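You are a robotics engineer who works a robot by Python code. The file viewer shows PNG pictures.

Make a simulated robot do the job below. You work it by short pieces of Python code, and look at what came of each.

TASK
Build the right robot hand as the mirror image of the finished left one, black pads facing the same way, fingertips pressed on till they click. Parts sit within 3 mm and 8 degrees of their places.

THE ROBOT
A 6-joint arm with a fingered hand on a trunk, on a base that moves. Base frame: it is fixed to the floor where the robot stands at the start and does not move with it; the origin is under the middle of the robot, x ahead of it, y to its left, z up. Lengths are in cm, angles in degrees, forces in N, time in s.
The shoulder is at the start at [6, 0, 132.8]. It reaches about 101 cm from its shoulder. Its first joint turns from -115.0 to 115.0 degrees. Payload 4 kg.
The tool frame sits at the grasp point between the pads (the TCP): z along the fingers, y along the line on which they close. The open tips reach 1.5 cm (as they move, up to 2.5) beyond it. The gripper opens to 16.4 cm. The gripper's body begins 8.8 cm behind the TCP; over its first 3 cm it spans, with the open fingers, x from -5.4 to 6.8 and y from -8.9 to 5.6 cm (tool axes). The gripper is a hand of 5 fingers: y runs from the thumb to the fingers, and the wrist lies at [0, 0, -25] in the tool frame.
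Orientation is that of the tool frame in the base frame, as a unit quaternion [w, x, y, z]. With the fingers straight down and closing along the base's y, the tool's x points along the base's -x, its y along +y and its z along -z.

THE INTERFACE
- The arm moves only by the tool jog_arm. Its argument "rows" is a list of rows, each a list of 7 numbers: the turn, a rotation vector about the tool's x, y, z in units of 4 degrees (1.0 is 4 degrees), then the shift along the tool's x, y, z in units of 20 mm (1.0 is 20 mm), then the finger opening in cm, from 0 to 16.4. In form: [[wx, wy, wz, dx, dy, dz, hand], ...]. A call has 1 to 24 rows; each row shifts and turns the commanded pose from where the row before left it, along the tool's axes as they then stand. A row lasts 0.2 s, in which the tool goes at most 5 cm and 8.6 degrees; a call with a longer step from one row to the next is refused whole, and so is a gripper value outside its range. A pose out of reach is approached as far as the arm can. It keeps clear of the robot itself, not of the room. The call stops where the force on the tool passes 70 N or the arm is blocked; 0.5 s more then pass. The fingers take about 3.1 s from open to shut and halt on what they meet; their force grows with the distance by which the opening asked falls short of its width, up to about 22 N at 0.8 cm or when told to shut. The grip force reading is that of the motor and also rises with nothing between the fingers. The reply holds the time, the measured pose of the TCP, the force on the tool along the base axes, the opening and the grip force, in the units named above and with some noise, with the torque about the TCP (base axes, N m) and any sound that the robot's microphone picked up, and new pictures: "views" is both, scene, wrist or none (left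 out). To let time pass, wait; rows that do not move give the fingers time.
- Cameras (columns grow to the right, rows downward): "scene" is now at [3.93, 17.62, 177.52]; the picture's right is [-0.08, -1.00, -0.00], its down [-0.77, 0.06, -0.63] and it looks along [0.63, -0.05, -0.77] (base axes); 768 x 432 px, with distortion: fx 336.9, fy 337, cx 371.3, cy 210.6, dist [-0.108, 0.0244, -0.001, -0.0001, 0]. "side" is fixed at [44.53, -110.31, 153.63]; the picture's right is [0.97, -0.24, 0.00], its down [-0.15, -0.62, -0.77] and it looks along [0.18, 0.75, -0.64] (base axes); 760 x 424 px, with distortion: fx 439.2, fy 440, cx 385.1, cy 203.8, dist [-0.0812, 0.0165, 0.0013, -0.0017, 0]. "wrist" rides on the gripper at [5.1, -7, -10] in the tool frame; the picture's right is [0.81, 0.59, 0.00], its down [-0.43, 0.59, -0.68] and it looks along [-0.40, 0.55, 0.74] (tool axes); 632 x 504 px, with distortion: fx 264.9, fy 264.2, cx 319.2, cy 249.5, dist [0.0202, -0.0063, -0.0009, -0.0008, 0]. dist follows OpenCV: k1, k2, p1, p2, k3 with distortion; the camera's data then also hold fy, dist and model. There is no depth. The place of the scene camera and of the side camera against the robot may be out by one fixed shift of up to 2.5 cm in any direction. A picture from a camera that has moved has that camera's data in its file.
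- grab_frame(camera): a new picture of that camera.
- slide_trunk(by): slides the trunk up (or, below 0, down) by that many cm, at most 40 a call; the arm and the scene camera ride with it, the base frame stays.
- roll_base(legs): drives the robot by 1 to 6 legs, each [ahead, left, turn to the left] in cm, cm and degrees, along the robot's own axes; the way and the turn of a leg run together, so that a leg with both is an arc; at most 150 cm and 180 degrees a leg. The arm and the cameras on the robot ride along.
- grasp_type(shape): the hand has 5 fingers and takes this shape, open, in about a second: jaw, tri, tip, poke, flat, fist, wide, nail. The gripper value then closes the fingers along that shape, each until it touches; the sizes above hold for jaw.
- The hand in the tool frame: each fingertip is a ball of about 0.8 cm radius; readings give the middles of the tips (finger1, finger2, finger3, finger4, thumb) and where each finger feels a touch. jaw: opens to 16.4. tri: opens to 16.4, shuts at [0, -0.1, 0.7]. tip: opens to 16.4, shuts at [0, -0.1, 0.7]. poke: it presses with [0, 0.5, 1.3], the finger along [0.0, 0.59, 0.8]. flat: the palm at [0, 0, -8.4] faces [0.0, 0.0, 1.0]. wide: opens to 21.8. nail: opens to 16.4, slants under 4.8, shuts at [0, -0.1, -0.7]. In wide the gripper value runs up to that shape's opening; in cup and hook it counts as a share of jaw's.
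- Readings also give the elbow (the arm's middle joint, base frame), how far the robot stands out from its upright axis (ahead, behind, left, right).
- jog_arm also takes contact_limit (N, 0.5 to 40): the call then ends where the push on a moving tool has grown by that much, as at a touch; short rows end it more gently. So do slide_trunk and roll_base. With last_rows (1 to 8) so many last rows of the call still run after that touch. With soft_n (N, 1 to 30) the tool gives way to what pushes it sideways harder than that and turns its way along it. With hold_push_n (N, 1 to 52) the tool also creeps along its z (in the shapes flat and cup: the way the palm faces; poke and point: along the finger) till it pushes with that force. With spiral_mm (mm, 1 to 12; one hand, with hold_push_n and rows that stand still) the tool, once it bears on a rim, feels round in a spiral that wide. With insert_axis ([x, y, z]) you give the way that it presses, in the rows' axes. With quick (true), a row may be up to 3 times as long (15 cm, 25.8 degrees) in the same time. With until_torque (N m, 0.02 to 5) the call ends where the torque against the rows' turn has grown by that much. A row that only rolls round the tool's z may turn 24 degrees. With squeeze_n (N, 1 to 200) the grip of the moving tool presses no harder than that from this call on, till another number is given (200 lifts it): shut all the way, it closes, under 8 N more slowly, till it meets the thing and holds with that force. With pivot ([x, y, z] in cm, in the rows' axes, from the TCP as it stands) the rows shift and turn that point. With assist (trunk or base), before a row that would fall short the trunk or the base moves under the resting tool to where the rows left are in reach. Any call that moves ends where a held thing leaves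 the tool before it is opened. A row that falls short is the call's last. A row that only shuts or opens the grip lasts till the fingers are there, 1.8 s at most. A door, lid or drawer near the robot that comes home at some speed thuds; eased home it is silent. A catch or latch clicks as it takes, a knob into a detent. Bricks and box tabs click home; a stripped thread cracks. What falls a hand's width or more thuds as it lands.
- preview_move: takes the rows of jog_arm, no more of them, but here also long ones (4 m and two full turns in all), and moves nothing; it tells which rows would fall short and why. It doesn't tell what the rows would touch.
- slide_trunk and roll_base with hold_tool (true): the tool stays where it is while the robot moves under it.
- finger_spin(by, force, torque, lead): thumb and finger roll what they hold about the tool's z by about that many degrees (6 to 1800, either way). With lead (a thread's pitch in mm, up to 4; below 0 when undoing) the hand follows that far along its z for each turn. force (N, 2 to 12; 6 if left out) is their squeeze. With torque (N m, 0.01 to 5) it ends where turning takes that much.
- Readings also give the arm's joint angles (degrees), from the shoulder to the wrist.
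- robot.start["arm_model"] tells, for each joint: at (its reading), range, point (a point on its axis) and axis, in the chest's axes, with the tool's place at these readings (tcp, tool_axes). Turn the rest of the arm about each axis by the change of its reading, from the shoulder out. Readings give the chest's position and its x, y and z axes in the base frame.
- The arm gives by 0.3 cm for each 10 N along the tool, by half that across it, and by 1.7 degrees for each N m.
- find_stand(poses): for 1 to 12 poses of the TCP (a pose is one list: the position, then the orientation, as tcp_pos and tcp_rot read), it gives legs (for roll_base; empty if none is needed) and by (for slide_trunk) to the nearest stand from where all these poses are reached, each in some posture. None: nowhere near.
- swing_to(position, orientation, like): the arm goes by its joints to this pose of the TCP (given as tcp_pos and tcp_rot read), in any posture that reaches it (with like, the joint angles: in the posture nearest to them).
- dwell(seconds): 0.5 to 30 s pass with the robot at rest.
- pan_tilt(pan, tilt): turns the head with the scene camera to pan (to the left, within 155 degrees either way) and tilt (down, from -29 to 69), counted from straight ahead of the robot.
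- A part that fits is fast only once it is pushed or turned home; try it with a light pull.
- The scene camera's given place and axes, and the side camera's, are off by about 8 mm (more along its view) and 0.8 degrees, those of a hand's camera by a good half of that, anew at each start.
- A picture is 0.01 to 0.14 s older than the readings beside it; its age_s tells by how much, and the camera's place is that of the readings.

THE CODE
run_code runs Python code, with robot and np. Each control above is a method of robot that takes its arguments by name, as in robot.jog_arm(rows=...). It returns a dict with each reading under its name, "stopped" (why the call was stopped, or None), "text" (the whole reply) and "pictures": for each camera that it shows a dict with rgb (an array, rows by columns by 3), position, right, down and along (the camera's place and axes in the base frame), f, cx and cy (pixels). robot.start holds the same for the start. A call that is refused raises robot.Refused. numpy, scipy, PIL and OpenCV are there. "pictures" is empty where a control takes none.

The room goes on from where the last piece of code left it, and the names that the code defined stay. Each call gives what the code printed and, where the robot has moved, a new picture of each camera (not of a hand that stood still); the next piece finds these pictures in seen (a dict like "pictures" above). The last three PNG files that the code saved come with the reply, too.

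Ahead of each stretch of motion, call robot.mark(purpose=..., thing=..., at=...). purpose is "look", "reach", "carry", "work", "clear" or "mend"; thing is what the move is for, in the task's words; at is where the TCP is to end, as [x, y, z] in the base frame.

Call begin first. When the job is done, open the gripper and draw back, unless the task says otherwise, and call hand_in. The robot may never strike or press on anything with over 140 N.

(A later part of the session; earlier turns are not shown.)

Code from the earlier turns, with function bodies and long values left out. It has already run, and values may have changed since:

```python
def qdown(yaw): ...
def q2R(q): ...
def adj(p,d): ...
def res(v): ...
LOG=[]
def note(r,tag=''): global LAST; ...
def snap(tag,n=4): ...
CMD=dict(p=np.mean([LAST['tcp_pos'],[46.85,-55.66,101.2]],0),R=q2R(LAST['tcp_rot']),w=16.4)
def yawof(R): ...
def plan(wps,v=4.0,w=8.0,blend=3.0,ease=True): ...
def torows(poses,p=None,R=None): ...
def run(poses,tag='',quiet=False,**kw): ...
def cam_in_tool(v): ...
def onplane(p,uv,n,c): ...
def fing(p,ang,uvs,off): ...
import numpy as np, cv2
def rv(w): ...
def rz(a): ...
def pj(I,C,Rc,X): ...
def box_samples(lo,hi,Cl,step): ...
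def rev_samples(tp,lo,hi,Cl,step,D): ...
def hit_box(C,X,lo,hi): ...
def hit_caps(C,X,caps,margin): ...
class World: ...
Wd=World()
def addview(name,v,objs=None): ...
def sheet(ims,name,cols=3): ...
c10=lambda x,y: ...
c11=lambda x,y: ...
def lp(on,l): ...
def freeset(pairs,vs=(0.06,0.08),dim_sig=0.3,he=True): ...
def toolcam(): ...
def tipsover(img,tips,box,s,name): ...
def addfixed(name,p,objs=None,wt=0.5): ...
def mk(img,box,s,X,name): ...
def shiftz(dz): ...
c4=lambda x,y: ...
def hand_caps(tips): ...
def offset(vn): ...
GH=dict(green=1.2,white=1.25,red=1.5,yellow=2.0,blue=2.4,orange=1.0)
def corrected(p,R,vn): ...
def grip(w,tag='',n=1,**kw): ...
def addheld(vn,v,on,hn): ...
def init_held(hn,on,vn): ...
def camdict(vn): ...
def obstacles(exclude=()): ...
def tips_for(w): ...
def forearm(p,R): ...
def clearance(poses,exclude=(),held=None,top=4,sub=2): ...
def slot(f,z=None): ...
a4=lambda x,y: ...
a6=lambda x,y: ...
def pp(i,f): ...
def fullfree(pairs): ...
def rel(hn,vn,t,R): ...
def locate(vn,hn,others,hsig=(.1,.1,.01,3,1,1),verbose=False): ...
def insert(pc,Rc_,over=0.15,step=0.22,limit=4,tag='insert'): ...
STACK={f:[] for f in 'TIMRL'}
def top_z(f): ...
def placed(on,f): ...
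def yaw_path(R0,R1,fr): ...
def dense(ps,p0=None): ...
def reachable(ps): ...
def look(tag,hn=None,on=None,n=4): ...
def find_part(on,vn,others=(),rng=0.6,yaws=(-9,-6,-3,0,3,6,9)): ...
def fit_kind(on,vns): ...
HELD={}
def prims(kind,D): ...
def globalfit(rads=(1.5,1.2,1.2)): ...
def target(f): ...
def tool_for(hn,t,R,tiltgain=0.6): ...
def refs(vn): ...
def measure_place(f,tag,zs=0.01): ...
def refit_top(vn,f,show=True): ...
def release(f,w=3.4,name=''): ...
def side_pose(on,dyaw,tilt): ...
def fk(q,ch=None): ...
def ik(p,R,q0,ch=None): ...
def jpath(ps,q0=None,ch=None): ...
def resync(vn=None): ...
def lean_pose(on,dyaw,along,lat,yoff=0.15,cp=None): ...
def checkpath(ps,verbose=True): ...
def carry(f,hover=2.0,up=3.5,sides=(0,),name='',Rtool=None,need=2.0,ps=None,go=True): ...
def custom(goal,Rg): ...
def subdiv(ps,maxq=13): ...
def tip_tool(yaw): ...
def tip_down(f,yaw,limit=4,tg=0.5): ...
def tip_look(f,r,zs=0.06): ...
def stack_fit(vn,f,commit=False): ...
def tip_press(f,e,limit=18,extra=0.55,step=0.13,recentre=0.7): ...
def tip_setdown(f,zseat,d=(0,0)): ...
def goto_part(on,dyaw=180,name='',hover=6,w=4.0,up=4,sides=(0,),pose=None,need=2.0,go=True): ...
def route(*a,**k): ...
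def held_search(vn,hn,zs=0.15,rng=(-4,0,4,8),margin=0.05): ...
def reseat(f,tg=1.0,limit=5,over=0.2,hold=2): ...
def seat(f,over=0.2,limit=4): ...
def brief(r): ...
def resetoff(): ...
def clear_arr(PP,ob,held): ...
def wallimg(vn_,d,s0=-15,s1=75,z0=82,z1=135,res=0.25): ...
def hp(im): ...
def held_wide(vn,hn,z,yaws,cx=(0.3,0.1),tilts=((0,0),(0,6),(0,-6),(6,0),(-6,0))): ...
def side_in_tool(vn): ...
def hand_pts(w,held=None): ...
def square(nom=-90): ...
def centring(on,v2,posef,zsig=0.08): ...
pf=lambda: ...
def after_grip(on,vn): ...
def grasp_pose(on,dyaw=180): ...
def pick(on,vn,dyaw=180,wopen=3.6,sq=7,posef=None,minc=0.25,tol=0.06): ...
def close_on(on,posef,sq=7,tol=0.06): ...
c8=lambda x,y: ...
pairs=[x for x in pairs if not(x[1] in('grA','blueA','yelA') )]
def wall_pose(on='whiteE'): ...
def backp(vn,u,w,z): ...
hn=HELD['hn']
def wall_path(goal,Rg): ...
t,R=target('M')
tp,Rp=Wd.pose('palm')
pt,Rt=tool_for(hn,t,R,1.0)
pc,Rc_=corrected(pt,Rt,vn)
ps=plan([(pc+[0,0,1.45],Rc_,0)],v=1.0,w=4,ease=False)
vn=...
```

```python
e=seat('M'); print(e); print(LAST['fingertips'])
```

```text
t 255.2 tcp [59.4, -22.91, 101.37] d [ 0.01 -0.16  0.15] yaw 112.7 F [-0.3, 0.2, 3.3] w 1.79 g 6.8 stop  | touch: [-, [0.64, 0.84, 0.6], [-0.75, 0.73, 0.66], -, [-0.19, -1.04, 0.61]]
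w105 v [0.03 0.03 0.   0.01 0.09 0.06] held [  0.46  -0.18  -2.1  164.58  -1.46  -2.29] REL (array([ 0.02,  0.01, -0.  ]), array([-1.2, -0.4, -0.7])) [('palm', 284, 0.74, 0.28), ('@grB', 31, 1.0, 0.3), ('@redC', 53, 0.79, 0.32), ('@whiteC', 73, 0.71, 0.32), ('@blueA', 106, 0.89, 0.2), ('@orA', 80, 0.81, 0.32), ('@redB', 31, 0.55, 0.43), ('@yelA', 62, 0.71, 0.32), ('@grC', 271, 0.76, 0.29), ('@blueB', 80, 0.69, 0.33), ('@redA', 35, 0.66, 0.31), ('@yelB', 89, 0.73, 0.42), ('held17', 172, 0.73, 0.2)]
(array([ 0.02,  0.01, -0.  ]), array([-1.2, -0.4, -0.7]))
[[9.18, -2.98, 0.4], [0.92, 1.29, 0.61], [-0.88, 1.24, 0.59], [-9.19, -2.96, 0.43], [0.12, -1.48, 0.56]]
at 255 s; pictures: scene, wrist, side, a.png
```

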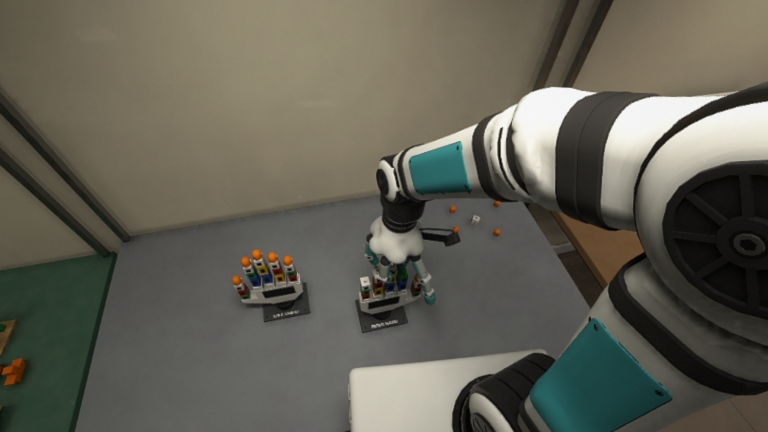

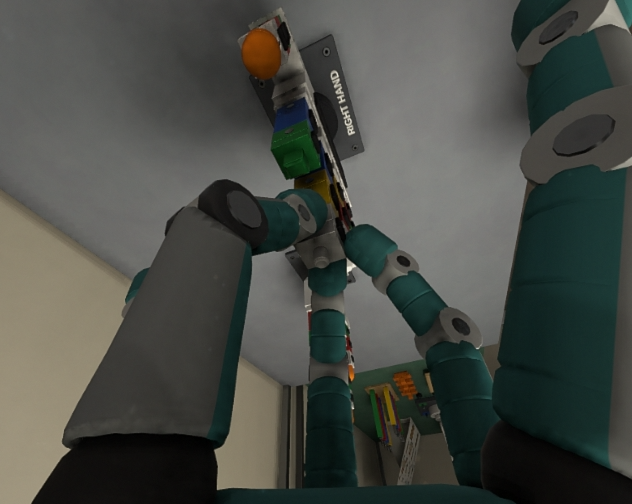

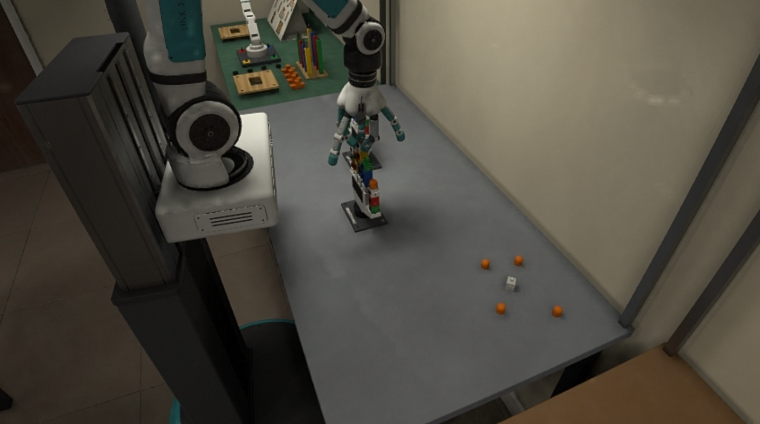

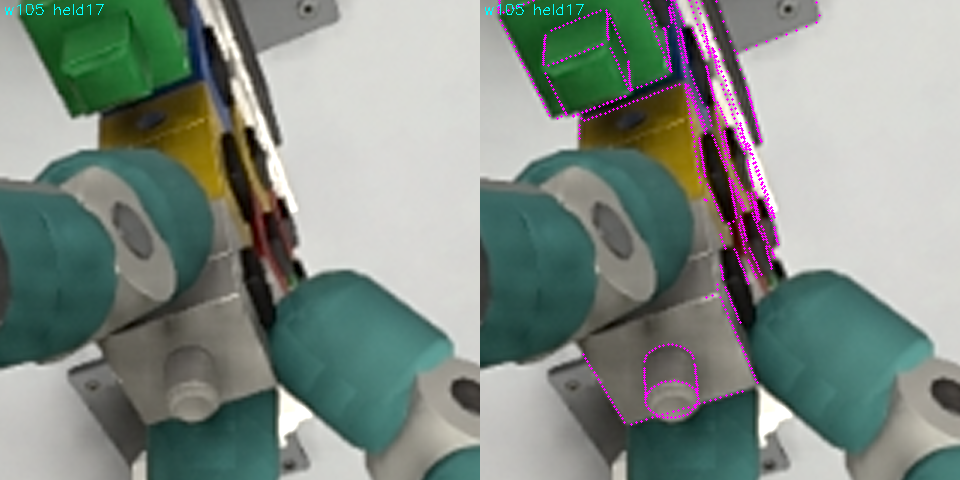

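```python
def release2(f,w=3.0,name='',shift=(0,0,0)):
    on=HELD['on']; hn=HELD['hn']
    robot.mark(purpose='clear',thing=name,at=[round(float(x),1) for x in CMD['p']+[0,0,3.5]])
    p1=CMD['p']+np.array(shift)
    r=run([(CMD['p']+0.6*np.array(shift),CMD['R'],w),(p1,CMD['R'],w)],'open'); t,R=target(f); n=placed(on,f); tp,Rp=Wd.pose('palm'); Wd.P['o.'+n][:3]=Rp.T@(t-tp)
    vn=look('released '+on); refit_top(vn,f); pairs.extend([(vn,o) for o in ['palm',n]]); return vn
vn=release2('M',w=2.8,name='white segment on the middle finger',shift=(0,0,0.3)); print(LAST['fingertips'])
print(clearance([(Wd.tool(vn)[0],Wd.tool(vn)[1],2.8)],top=4,sub=1))
pg,Rg=grasp_pose('whiteD',180); print(np.round(pg,2),yawof(Rg),np.round(jpath([(pg,Rg,3.6)]),1))
for dy in (180,0):
    pg,Rg=grasp_pose('whiteD',dy)
    for w in (2.2,3.6): print(dy,w,[(x[0],)+x[1][:2] for x in clearance([(pg,Rg,w)],exclude=['whiteD'],top=5,sub=1)])
```

```text
t 256.1 tcp [59.48, -22.8, 101.62] d [ 0.09 -0.05  0.1 ] yaw 112.7 F [0.7, 0.1, 0.0] w 2.29 g 0.0 stop  | 
placed @whiteE [-0.    1.43 21.32 -1.89  0.14 -0.21] v [ 0.01 -0.02 -0.01] [('@blueB', 68, 0.75, 0.31), ('@yelB', 102, 0.95, 0.19), ('@whiteE', 201, 0.69, 0.31)]
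[[9.29, -3.08, 0.46], [1.06, 1.56, 0.63], [-1.05, 1.43, 0.65], [-9.19, -2.96, 0.43], [0.01, -1.88, 0.59]]
[('@whiteB', (0.05, 'f3.2', 0)), ('@whiteE', (0.38, 'f5.2', 0)), ('@yelB', (0.87, 'f5.2', 0)), ('@grC', (1.47, 'f5.2', 0))]
[ 86.17 -53.9   79.94] -120.03604264775929 [[  18.5   57.4   83.3    0.1   39.3 -258.6    0. ]]
180 2.2 [('table', 0.48, 'f2.2'), ('orB', 1.13, 'f4.2'), ('orD', 2.33, 'f3.1'), ('orC', 2.42, 'f5.1'), ('orE', 5.6, 'f2.0')]
180 3.6 [('table', 0.48, 'f2.2'), ('orD', 2.07, 'f3.1'), ('orC', 2.1, 'f5.1'), ('orB', 3.15, 'f4.2'), ('orE', 5.53, 'f2.0')]
0 2.2 [('orE', -0.05, 'f4.2'), ('table', 0.48, 'f2.2'), ('orD', 2.09, 'f5.1'), ('orB', 2.28, 'f2.1'), ('orC', 2.84, 'f3.1')]
0 3.6 [('orE', 0.42, 'f4.2'), ('table', 0.48, 'f2.2'), ('orD', 1.74, 'f5.1'), ('orB', 1.95, 'f2.1'), ('orC', 2.62, 'f3.1')]
at 256 s; pictures: scene, wrist, side, b.png
```

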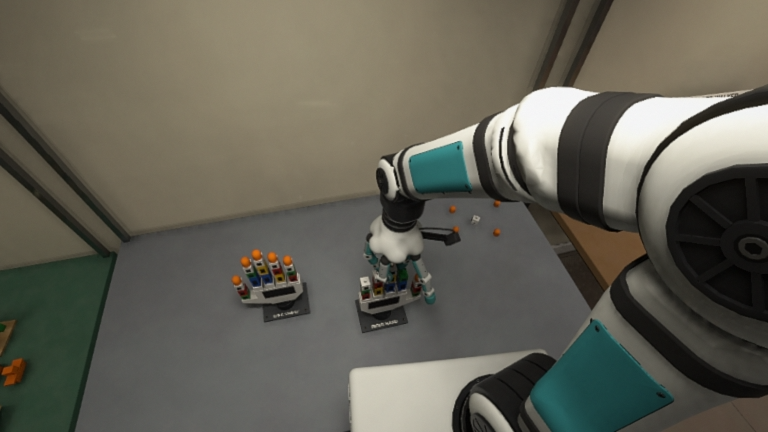

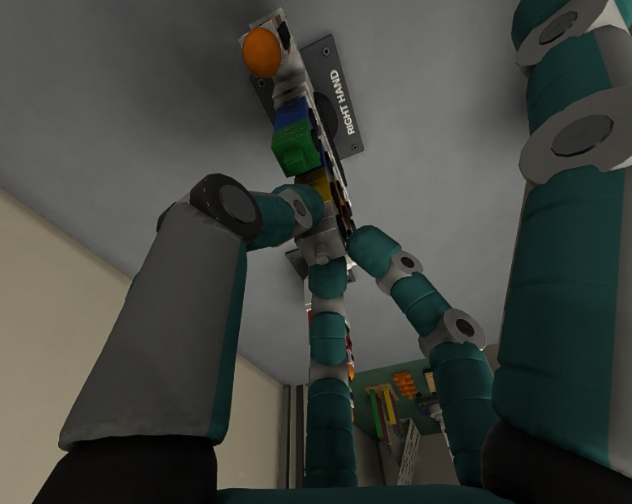

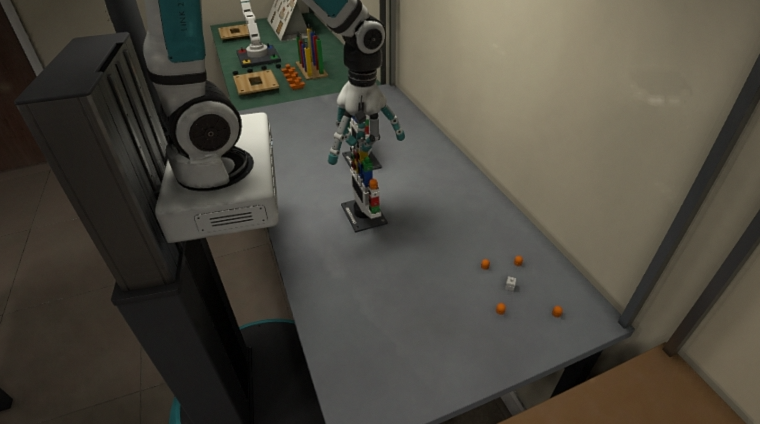

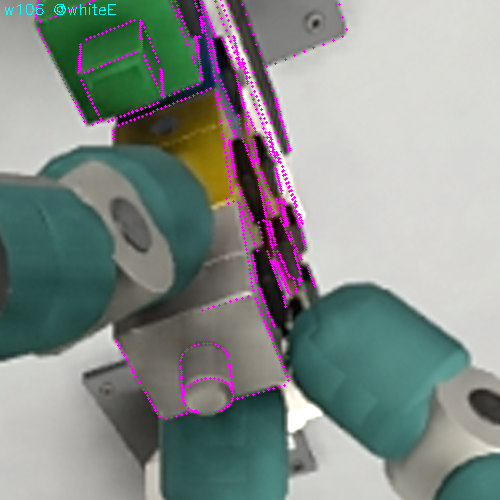

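```python
GH['orange']=1.1
def scan_pick(on,yaws):
    out=[]
    for y in yaws:
        pg,Rg=grasp_pose(on,y); c=[x for x in clearance([(pg,Rg,w) for w in (2.2,3.4)],exclude=[on],top=3,sub=1) if x[0]!='table'][0]; out.append((y,c[0],c[1][0]))
    return out
def scan_place(f,yaws):
    out=[]; t,R=target(f)
    for y in yaws:
        c=[x for x in clearance([(t+[0,0,GH['orange']+0.7+h],qdown(y),w) for w in (2.2,3.1) for h in (0,1.5)],exclude=STACK[f],top=3,sub=1)][0]; out.append((y,c[0],c[1][0],c[1][1]))
    return out
print(scan_pick('orB',range(-20,121,10)))
print(scan_place('L',list(range(-30,41,5))))
print(scan_place('R',list(range(-30,41,5))))
print(robot.dwell.__doc__ if hasattr(robot.dwell,'__doc__') else '')
print([ (t,{k:x[k] for k in ('t','tcp_pos','contact_force','width')}) for t,x in LOG if t in ('tip down','press','set down','pull','close orA')])
```

```text
[(-20, 'whiteD', 1.66), (-10, 'whiteD', 2.05), (0, 'orD', 0.42), (10, 'orD', -0.02), (20, 'orD', 0.76), (30, 'whiteD', 0.05), (40, 'whiteD', -0.93), (50, 'whiteD', -0.2), (60, 'whiteD', 0.7), (70, 'whiteD', 2.02), (80, 'orC', 1.32), (90, 'orC', -0.09), (100, 'orC', -1.16), (110, 'orC', -0.45), (120, 'orC', 1.05)]
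[(-30, '@whiteB', -1.19, 'f3.2'), (-25, '@whiteB', -1.05, 'f3.2'), (-20, '@whiteB', -0.87, 'f3.2'), (-15, '@whiteB', -0.7, 'f3.2'), (-10, '@whiteB', -0.53, 'f3.2'), (-5, '@whiteB', -0.35, 'f3.2'), (0, '@whiteB', -0.18, 'f3.2'), (5, '@whiteB', -0.02, 'f3.2'), (10, '@whiteB', 0.15, 'f3.2'), (15, '@whiteB', 0.31, 'f3.2'), (20, '@grC', -0.31, 'f4.2'), (25, '@grC', -0.63, 'f4.2'), (30, '@grC', -0.62, 'f4.2'), (35, '@grC', 0.08, 'f4.2'), (40, '@whiteB', 0.3, 'f5.2')]
[(-30, '@whiteE', -1.11, 'f3.2'), (-25, '@whiteE', -0.99, 'f3.2'), (-20, '@whiteE', -0.85, 'f3.2'), (-15, '@whiteE', -0.69, 'f3.2'), (-10, '@whiteE', -0.5, 'f3.2'), (-5, '@whiteE', -0.3, 'f3.2'), (0, '@whiteE', -0.11, 'f3.2'), (5, '@whiteE', 0.08, 'f3.2'), (10, '@whiteE', 0.27, 'f3.2'), (15, '@whiteE', 0.43, 'f3.2'), (20, '@whiteE', 0.6, 'f3.2'), (25, '@whiteE', 0.76, 'f3.2'), (30, '@whiteE', 0.64, 'f5.2'), (35, '@whiteE', 0.48, 'f5.2'), (40, '@whiteE', 0.31, 'f5.2')]
None
[('close orA', {'t': 73.9, 'tcp_pos': [49.23, -35.99, 79.81], 'contact_force': [-0.1, 0.7, 3.5], 'width': 1.87}), ('tip down', {'t': 78.5, 'tcp_pos': [60.6, -29.49, 94.83], 'contact_force': [-0.3, -1.1, 0.6], 'width': 1.54}), ('press', {'t': 80.9, 'tcp_pos': [60.71, -29.59, 94.22], 'contact_force': [-0.1, 1.7, 12.0], 'width': 1.64}), ('pull', {'t': 81.9, 'tcp_pos': [60.64, -29.49, 94.82], 'contact_force': [-0.1, 0.4, -0.8], 'width': 1.56}), ('set down', {'t': 83.0, 'tcp_pos': [60.78, -29.54, 94.32], 'contact_force': [0.0, 0.5, 1.7], 'width': 1.56})]
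at 256 s; pictures: none, as the robot has not moved
```

```python
resetoff()
vn=goto_part('orB',dyaw=70,name='orange fingertip for the little finger',sides=(0,5,-5),need=2.5,hover=5,up=3.5)
if vn:
    for n in ('orC','orD','orE','whiteD'):
        try: find_part(n,vn,rng=0.3,yaws=(-4,0,4))
        except Exception as ex: print(n,'not seen')
```

```text
route 14 rows, margin 0.45 (0.32, '@whiteE', 'f5.2', np.int64(0)) ends -0.02 3.46 [ 62.2 -25.6 106.5] [ 71.3 -34.7 106.5]
joints end [ 12.  46.  97.   0.  37. -83.] min|q5| 37.1 max step [5. 6. 5. 1. 4. 3.]  0.0
t 259.9 tcp [83.24, -46.87, 84.91] d [ 0.05 -0.23  0.17] yaw 69.9 F [0.5, -0.7, -0.2] w 3.96 g 0.2 stop  | 
orB [ 83.4  -46.78   0.  ] moved [ 0.22 -0.14  0.  ] [('w107', 'orB', 61, 1.0, 0.17)]
orC [ 91.47 -47.74   0.  ] moved [ 0.09 -0.09  0.  ] [('w107', 'orC', 62, 1.0, 0.19)]
orD [ 81.43 -59.37   0.  ] moved [ 0.13 -0.11  0.  ] [('w107', 'orD', 29, 1.0, 0.08)]
orE [ 92.8  -63.18   0.  ] moved [ 0.16 -0.11  0.  ] [('w107', 'orE', 28, 1.0, 0.08)]
whiteD [ 86.38 -53.9   56.34] moved [ 0.13 -0.15 -3.62] [('w107', 'whiteD', 49, 0.98, 0.08)]
at 260 s; pictures: scene, wrist, side, a.png
```

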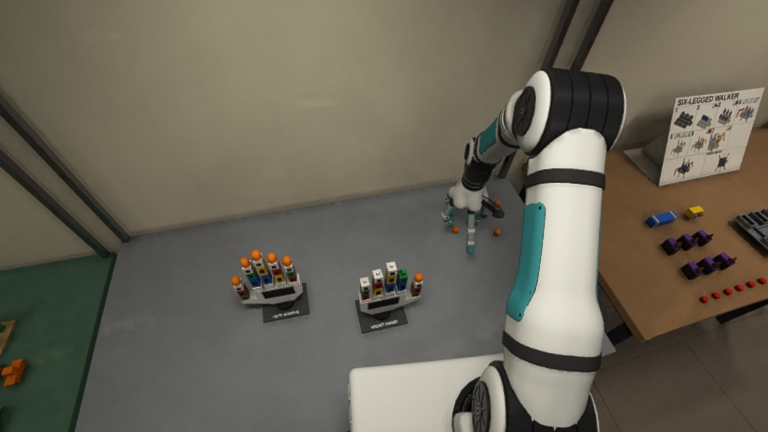

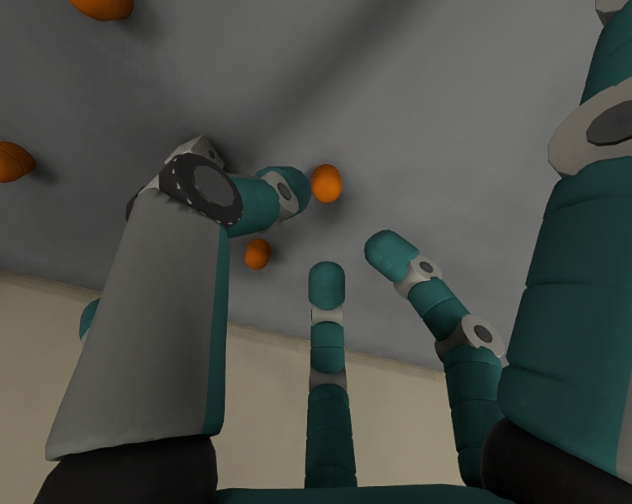

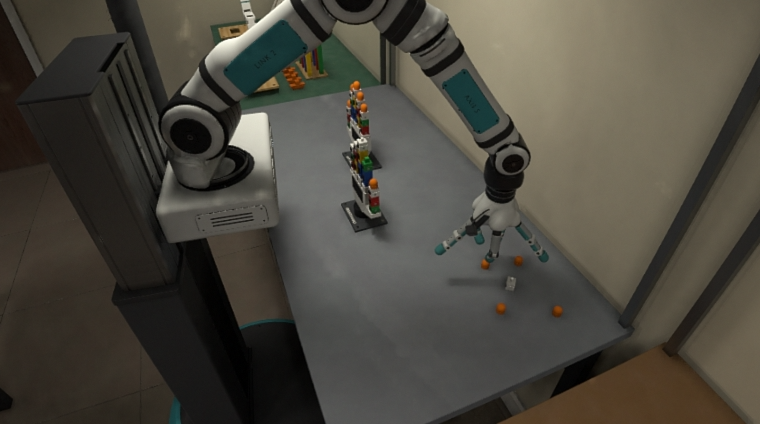

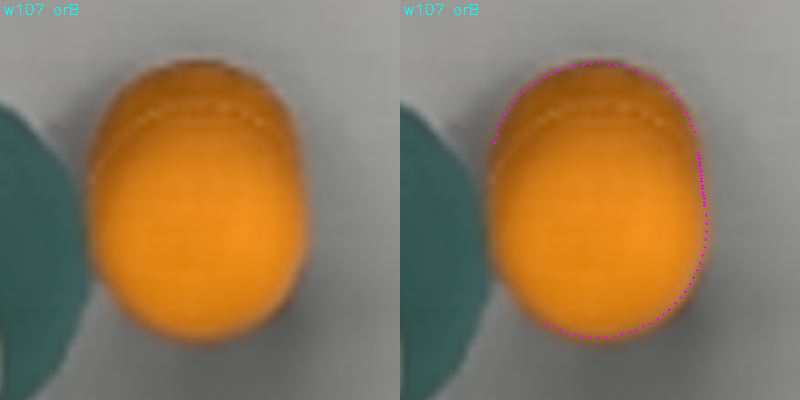

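```python
GH['orange']=1.06
hn=pick('orB',vn,dyaw=70,wopen=3.4,sq=16); resetoff()
if hn and HELD['ok']: vn=carry('L',Rtool=tip_tool(13.5),hover=1.8,name='orange fingertip onto the little finger',sides=(0,5,-5),need=2.5)
```

```text
down clearance ('whiteD', (3.58, 'f4.1', 3))
joints end [ 12.  52.  95.  -0.  33. -82.] min|q5| 32.9 max step [0. 2. 1. 0. 1. 0.]  0.0
orB [ 83.48 -46.72   0.  ] moved [0.07 0.06 0.  ] [('w108', 'orB', 93, 0.98, 0.29)]
centring (tool x,y,z) [ 0.1  -0.13 -0.15] yaw -0.0 (93, 1.0, 0.19) tips [[1.42, 1.93, 0.69], [-1.53, 1.98, 0.78]] [-0.03, -2.55, 0.54]
t 262.5 tcp [83.53, -46.72, 79.65] d [ 0.21 -0.17  0.1 ] yaw 70.1 F [0.3, 0.1, 0.4] w 1.36 g 15.8 stop  | mean force: [-0.24, -0.09, 1.18] | touch: [-, [0.7, 0.71, 0.81], [-0.55, 0.73, 0.71], -, [0.08, -1.03, 0.66]]
expected [-0.09 -0.13 -1.61 19.95 -0.14 -0.1 ] held [-0.04 -0.15 -1.61 19.95 -0.67 -0.41] (72, 0.96, 0.2)
route 16 rows, margin 0.10 (0.36, '@whiteB', 'f3.2', np.int64(15)) ends -0.20 0.36 [ 75.1 -28.7 104.5] [ 65.9 -17.6 104.5]
seat clearance [('@whiteA', 0.31, 'f2.2', 0), ('@grC', 0.32, 'f4.2', 0), ('@whiteB', 0.33, 'f3.2', 0)]
joints end [-30.   1. 137.   0.  41.  16.] min|q5| 34.2 max step [5. 5. 6. 0. 3. 9.]  0.0
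t 266.9 tcp [59.32, -17.15, 100.47] d [ 0.18  0.08 -0.06] yaw 13.4 F [0.0, 0.3, -0.3] w 1.37 g 16.4 stop  | touch: [-, [0.51, 0.61, 0.71], [-0.53, 0.61, 0.64], -, [-0.11, -0.97, 0.72]]
w110 v [ 0.01 -0.    0.07  0.03  0.03 -0.07] held [-0.06 -0.25 -1.61 19.95 -0.93 -1.51] REL (array([-0.09, -0.1 ,  1.79]), array([  0.3,  -1.5, 115.1])) [('palm', 296, 0.85, 0.2), ('@redB', 108, 0.89, 0.2), ('@yelA', 91, 0.78, 0.21), ('@grA', 101, 0.78, 0.18), ('@blueB', 5, 0.6, 0.31), ('@whiteA', 152, 0.73, 0.3), ('@redA', 18, 0.94, 0.18), ('@yelB', 8, 1.0, 0.39), ('@whiteB', 68, 0.66, 0.3), ('@whiteE', 9, 1.0, 0.46), ('held18', 64, 0.92, 0.17)]
at 267 s; pictures: scene, wrist, side, b.png, a.png
```

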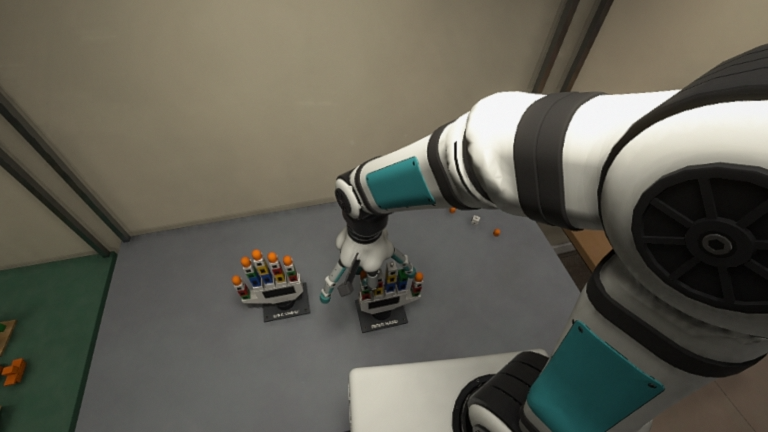

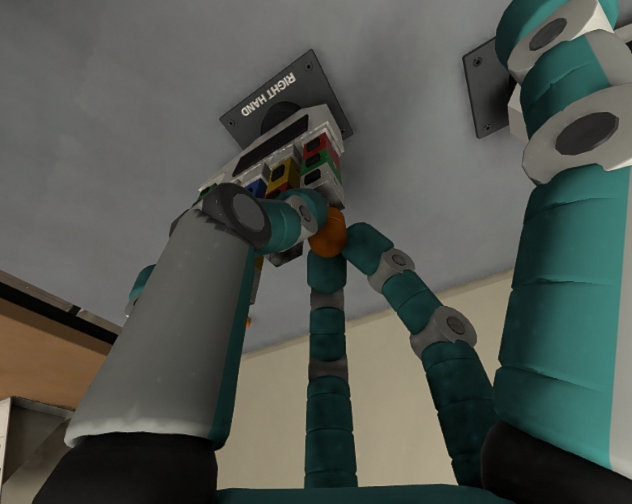

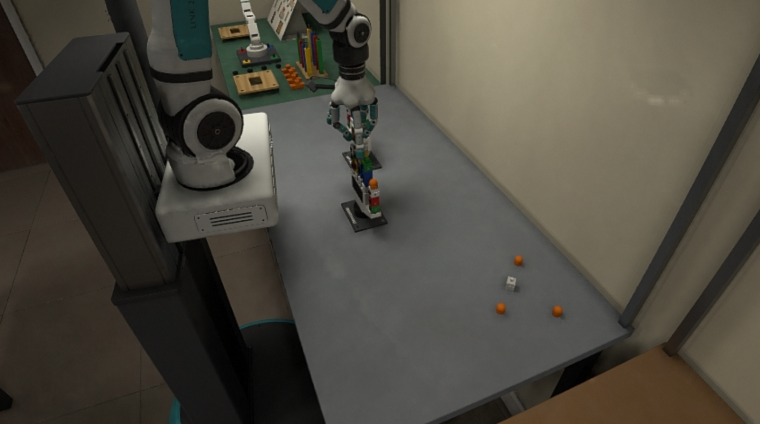

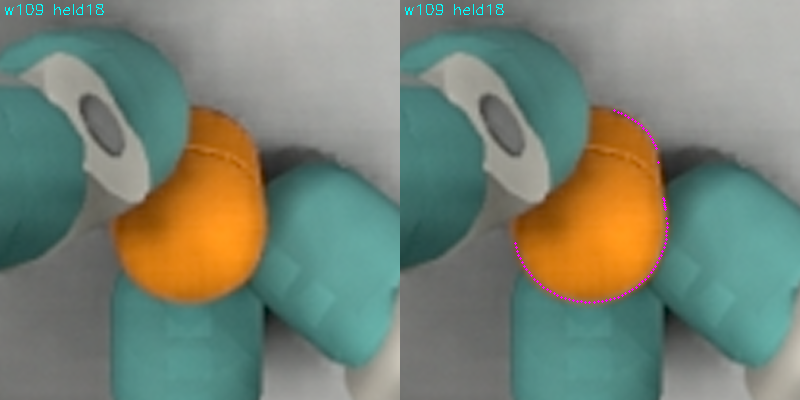

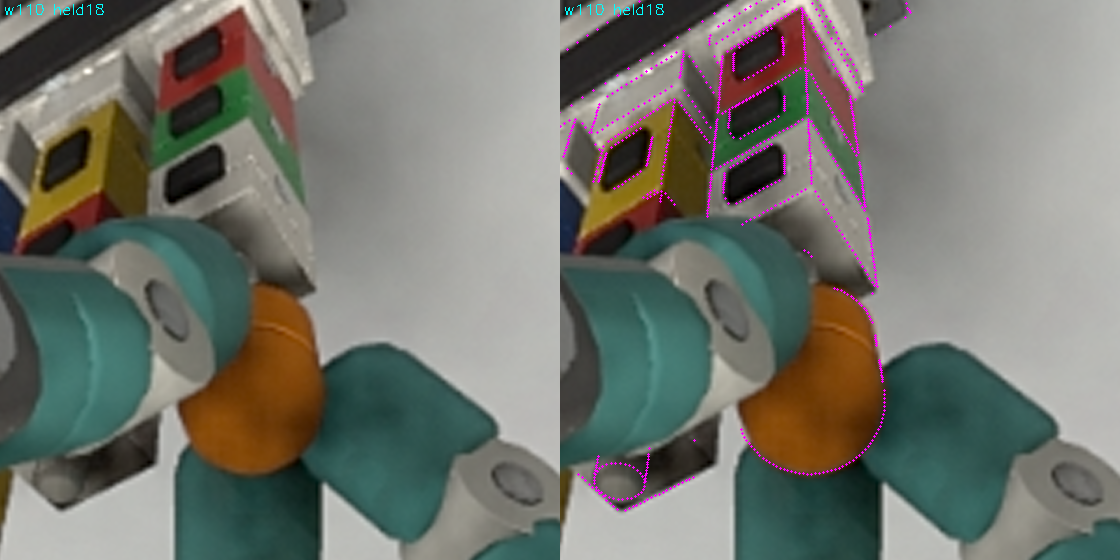

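```python
e=tip_down('L',13.5); print(LAST['fingertips'])
```

```text
t 268.7 tcp [59.21, -17.43, 99.59] d [ 0.14 -0.07  1.  ] yaw 13.4 F [-0.3, -0.1, 0.9] w 1.36 g 15.8 stop stopped in row 7: the force on the tool chang | touch: [-, [0.43, 0.73, 0.65], [-0.56, 0.55, 0.7], -, [0.0, -1.01, 0.76]]
w111 [-0.06 -0.24 -1.63 19.95 -0.86 -0.89] REL (array([0.12, 0.07, 0.88]), array([ -0.1,  -0.4, 115.2])) [('w111', 'held18', 71, 0.89, 0.18)] tool z over seat 0.90
[[8.88, -2.97, 0.44], [0.82, 1.14, 0.68], [-0.84, 1.07, 0.63], [-8.91, -2.86, 0.56], [0.0, -1.49, 0.6]]
at 269 s; pictures: scene, wrist, side, a.png
```

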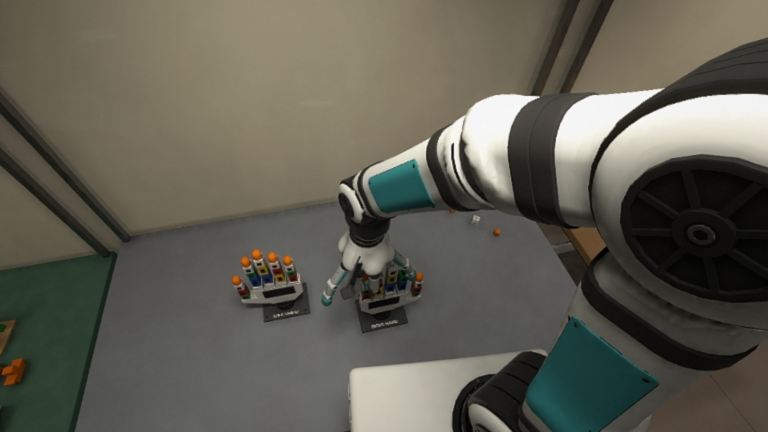

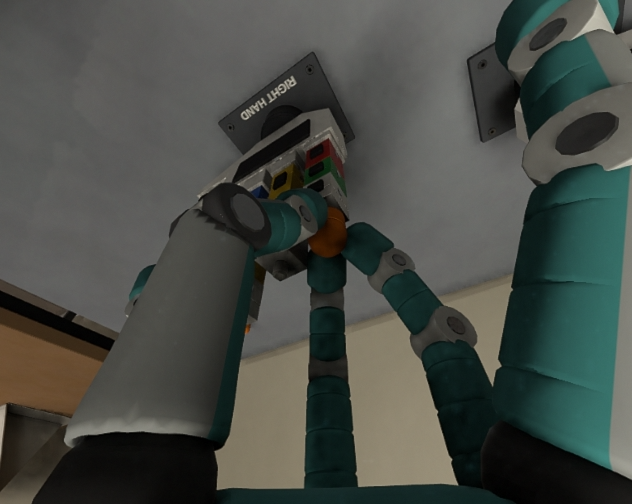

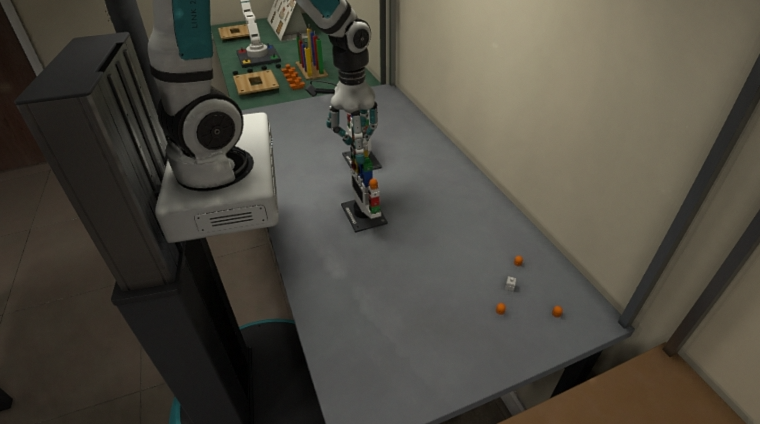

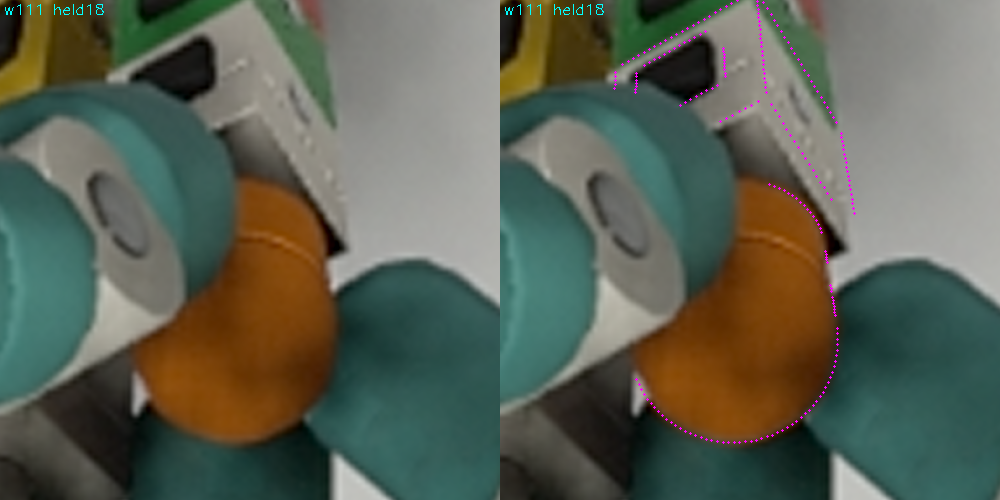

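```python
def top_rel(f,vn=None):
    vn=vn or HELD['vn']; n=STACK[f][-1]; o0=Wd.P['o.'+n].copy(); best=None
    for dz in (0,0.2,0.4):
        Wd.P['o.'+n][:]=o0+[0,0,dz,0,0,0]; Wd.coarse(vn,n,0.24,(0,),0.04)
        L=Wd.fit([(vn,n)],{'o.'+n:(o0+[0,0,dz,0,0,0],[.15,.15,.15,2,2,2])},rads=(2.5,2,1.5,1.2),margin=0.05,verbose=False)
        t,R=target(f); e=rel(HELD['hn'],vn,t,R); print(dz,L[0][2:],'white moved',np.round(Wd.P['o.'+n]-o0,2),'tip rel',e[0])
        if best is None or L[0][3]>best[0]: best=(L[0][3],Wd.P['o.'+n].copy())
    Wd.P['o.'+n][:]=best[1]
    sheet([Wd.show(vn,[HELD['hn'],n],size=560,half=62,centre=(330,200),gain=1.7,draw=d) for d in (0,1)],'a.png',2)
    Wd.P['o.'+n][:]=o0
top_rel('L'); print(CMD['p'],HELD['pc'],HELD['dp'],resync()[0],offset(HELD['vn']))
```

```text
0 (121, 0.69, 0.1) white moved [ 0.03  0.06  0.07 -0.28 -1.54 -0.6 ] tip rel [ 0.12 -0.05  0.81]
0.2 (122, 0.66, 0.12) white moved [ 0.09  0.03  0.22 -0.29 -1.34 -0.33] tip rel [ 0.04 -0.02  0.66]
0.4 (123, 0.65, 0.12) white moved [ 0.15  0.01  0.35 -0.35 -1.22 -0.16] tip rel [-0.02  0.01  0.53]
[ 59.06647893 -17.36115773  99.61033799] [ 59.06647893 -17.36115773  98.73734189] [0.21053835 0.14776009 0.04722173] [ 59.12863014 -17.44138844  99.5507478 ] (array([-0.06359423,  0.12996114,  0.09455972]), array([ 0.03255829, -0.12534846, -0.00535613]))
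at 269 s; pictures: scene, wrist, side, a.png
```

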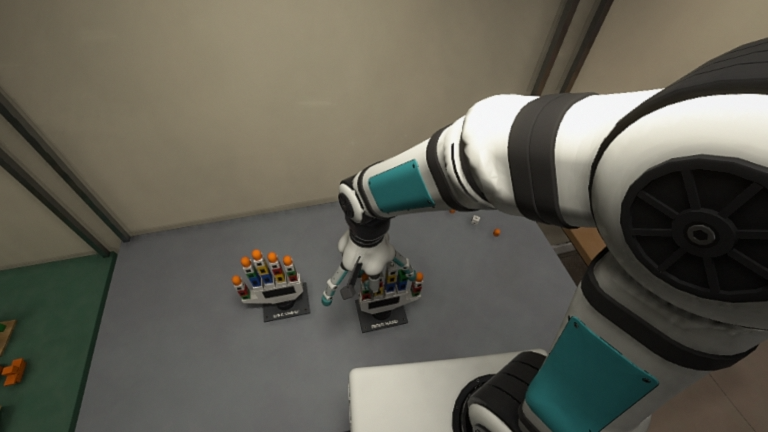

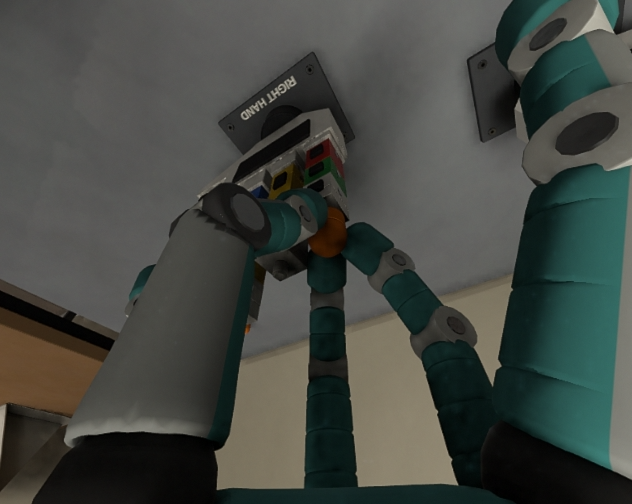

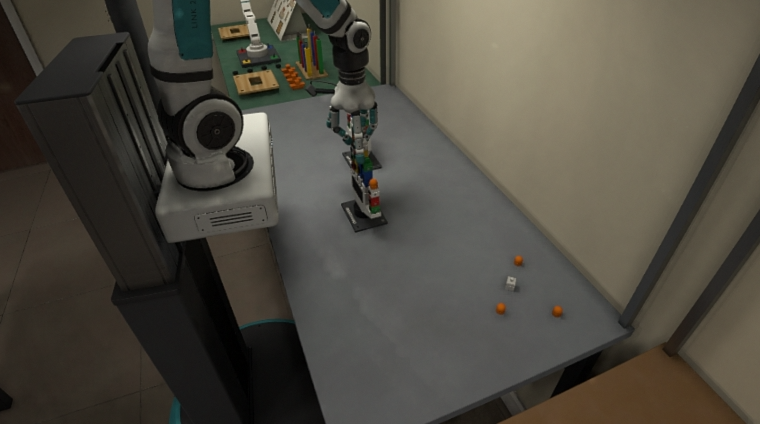

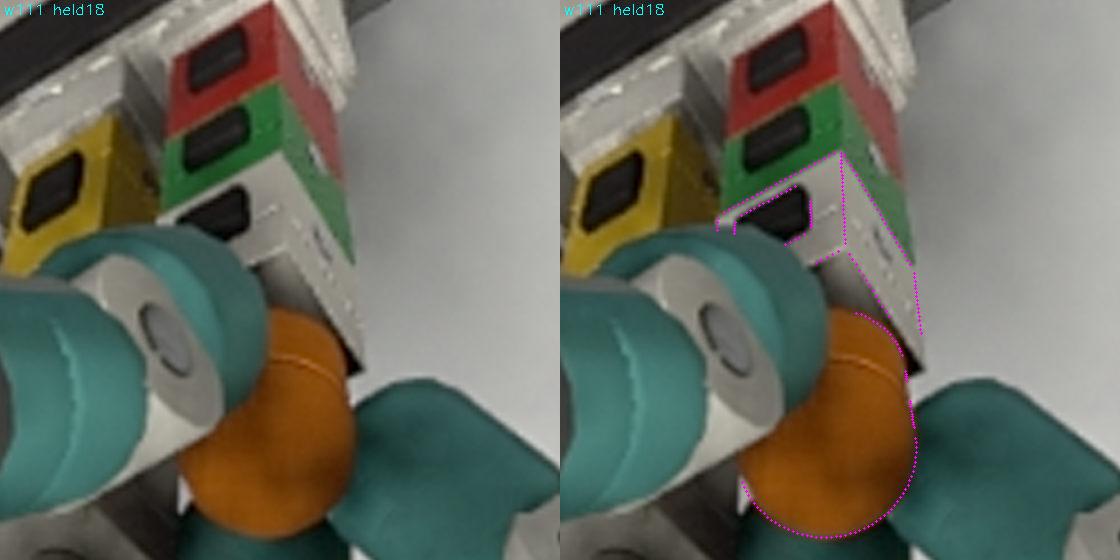

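```python
e=tip_press('L',e,extra=0.5); print([l for l in LAST['text'].split('\n') if 'heard' in l or 'stop' in l])
```

```text
t 271.2 tcp [59.28, -17.24, 98.83] d [0.14 0.06 0.6 ] yaw 13.5 F [0.2, 0.2, 16.9] w 1.39 g 16.2 stop  | touch: [-, [0.48, 0.59, 0.68], [-0.47, 0.58, 0.72], -, [0.05, -1.09, 0.53]] | heard: snap
w112 [-0.05 -0.25 -1.51 19.95 -2.06 -0.34] REL (array([-0.06,  0.04,  0.13]), array([ -1.6,  -0.5, 115.2])) [('w112', 'held18', 75, 0.89, 0.18)] tool z over seat 0.04
['heard: snap']
at 271 s; pictures: scene, wrist, side, a.png
```

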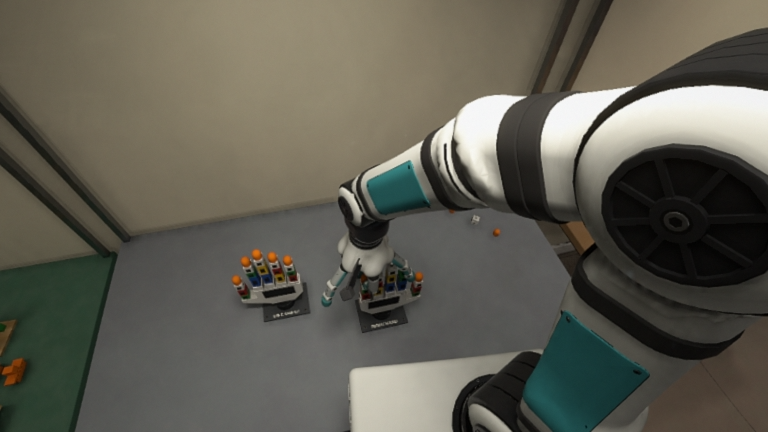

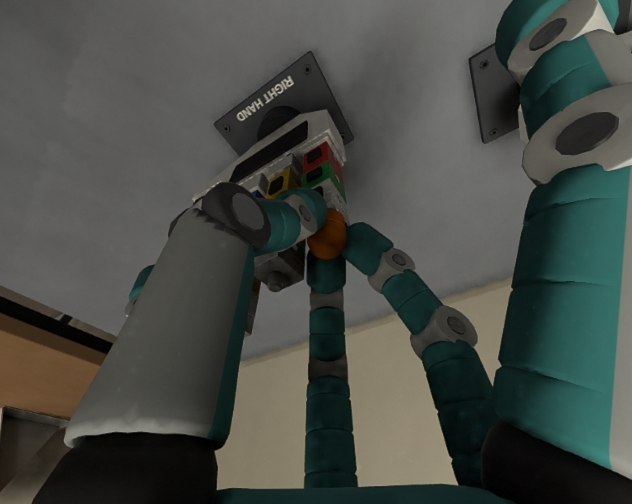

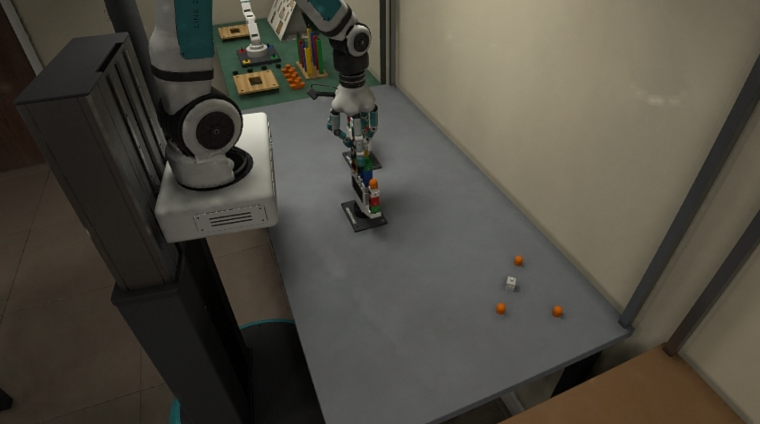

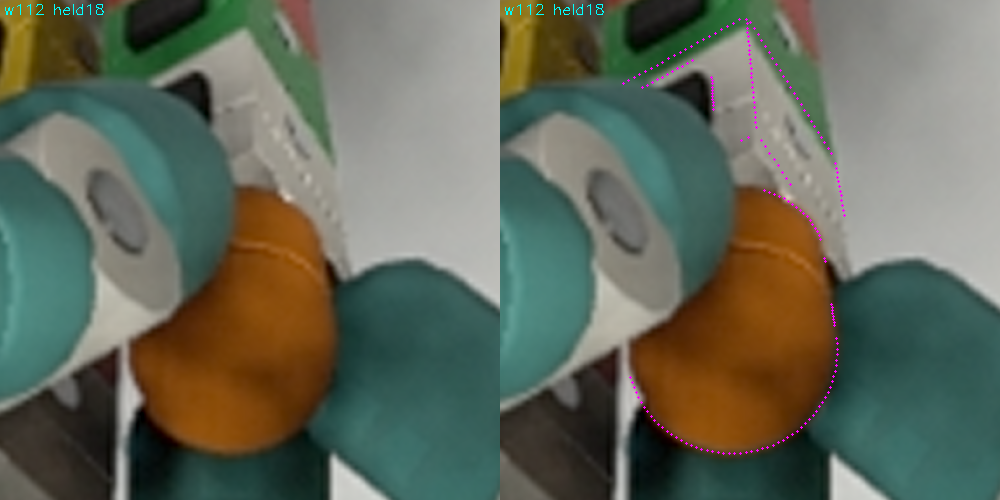

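```python
def tip_pull(f,h=0.4):
    zs_=Wd.tool(HELD['vn'])[0][2]-HELD['dp'][2]; HELD['zs']=zs_; p=CMD['p'].copy()
    robot.mark(purpose='work',thing='check the orange fingertip with a light pull',at=[round(float(x),1) for x in np.r_[p[:2],zs_+h]])
    r=run([(np.r_[p[:2],z],CMD['R'],0) for z in (0.5*(p[2]+zs_),zs_+0.08,zs_+h)],'pull'); e=tip_look(f,r,zs=0.1); top_rel(f); return e
e=tip_pull('L')
```

```text
t 272.0 tcp [59.2, -17.35, 98.97] d [ 0.06 -0.05 -0.21] yaw 13.4 F [-0.3, -0.9, -0.8] w 1.39 g 15.7 stop  | touch: [-, [0.52, 0.62, 0.73], [-0.53, 0.63, 0.68], -, [0.04, -1.04, 0.76]]
w113 [-0.1  -0.34 -1.53 19.95 -1.03  0.23] REL (array([0.21, 0.1 , 0.39]), array([ -1.2,   0.5, 115.1])) [('w113', 'held18', 74, 0.91, 0.15)] tool z over seat 0.31
0 (88, 0.68, 0.09) white moved [ 0.04  0.12  0.04 -0.08 -2.34 -0.33] tip rel [ 0.19 -0.11  0.35]
0.2 (86, 0.72, 0.1) white moved [ 0.1   0.09  0.18 -0.14 -2.2  -0.15] tip rel [ 0.11 -0.07  0.2 ]
0.4 (91, 0.71, 0.09) white moved [ 0.19  0.05  0.36 -0.2  -1.79 -0.43] tip rel [ 0.04 -0.02  0.03]
at 272 s; pictures: scene, wrist, side, a.png
```

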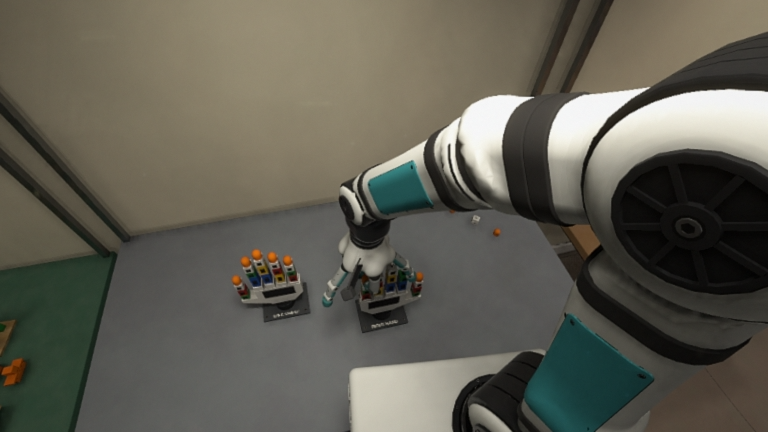

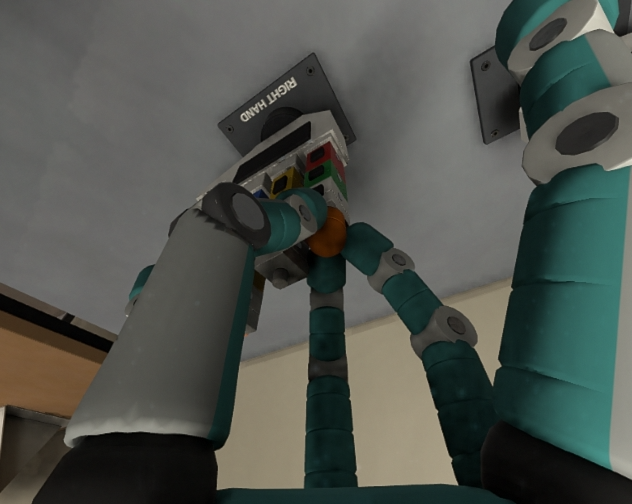

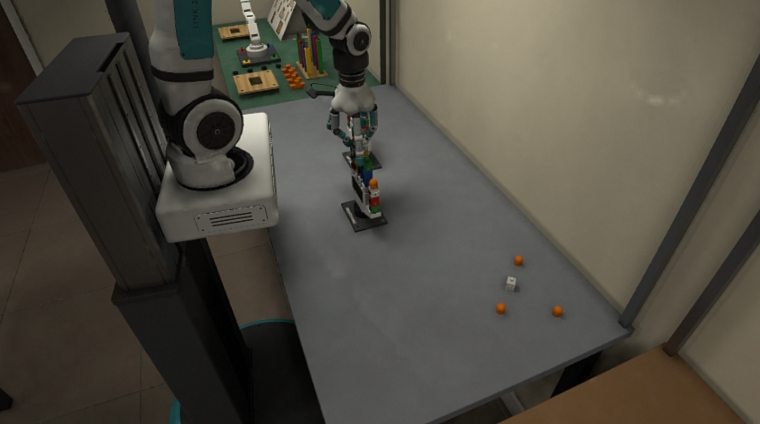

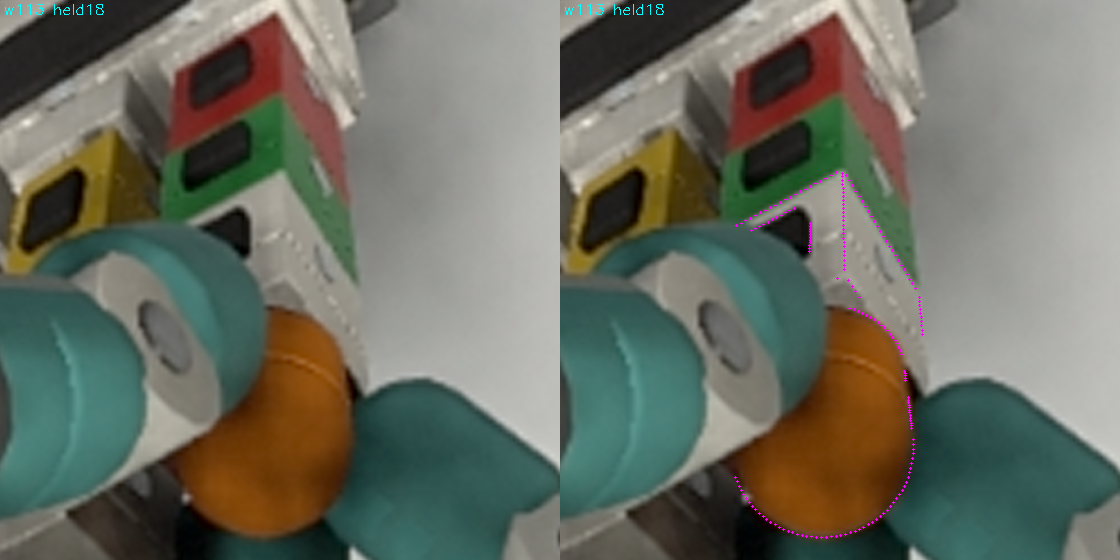

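```python
robot.mark(purpose='carry',thing='orange fingertip onto the little finger',at=[round(float(x),1) for x in np.r_[CMD['p'][:2],HELD['zs']]])
r=tip_setdown('L',HELD['zs']-0.02,d=(-0.13,-0.06))
vn=release('L',w=3.0,name='orange fingertip on the little finger'); resetoff()
print(np.round([Wd.P['o.'+n] for n in STACK['L']],2))
goto_part('whiteD',dyaw=180,sides=(0,5,-5),need=2.5,hover=5,up=5.5,go=False)
```

```text
t 272.8 tcp [59.33, -17.27, 98.86] d [ 0.07 -0.05  0.2 ] yaw 13.4 F [-0.9, -0.2, 9.7] w 1.4 g 15.7 stop  | touch: [-, [0.53, 0.65, 0.7], [-0.53, 0.56, 0.67], -, [-0.01, -1.09, 0.69]]
t 274.9 tcp [59.28, -17.2, 98.9] d [0.02 0.02 0.24] yaw 13.4 F [-0.1, -0.9, 0.4] w 3.0 g 0.2 stop  | mean force: [-0.07, 0.14, 0.9]
placed @orB [ 0.16 -4.07 19.24  0.   -0.23 -0.03] v [-0.07 -0.24  0.03] [('@redB', 139, 0.29, 0.47), ('@grA', 99, 0.19, 0.43), ('@whiteA', 110, 0.24, 0.48), ('@orB', 79, 0.92, 0.15)]
[[ 0.01 -4.22 12.16 -0.78 -0.08 -0.5 ]
 [-0.04 -4.2  14.94 -0.82 -0.48  0.2 ]
 [ 0.01 -4.21 16.99  0.09 -0.03  0.53]
 [ 0.16 -4.07 19.24  0.   -0.23 -0.03]]
route 21 rows, margin 0.10 (0.16, '@orB', 'f5.2', np.int64(0)) ends 0.16 3.26 [ 66.5 -18.7 104.2] [ 76.8 -32.7 104.2]
joints end [ 19.  52.  85.   0.  43. 105.] min|q5| 40.8 max step [4. 4. 4. 0. 5. 6.]  0.0
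NOT GOING
at 275 s; pictures: scene, wrist, side, b.png
```

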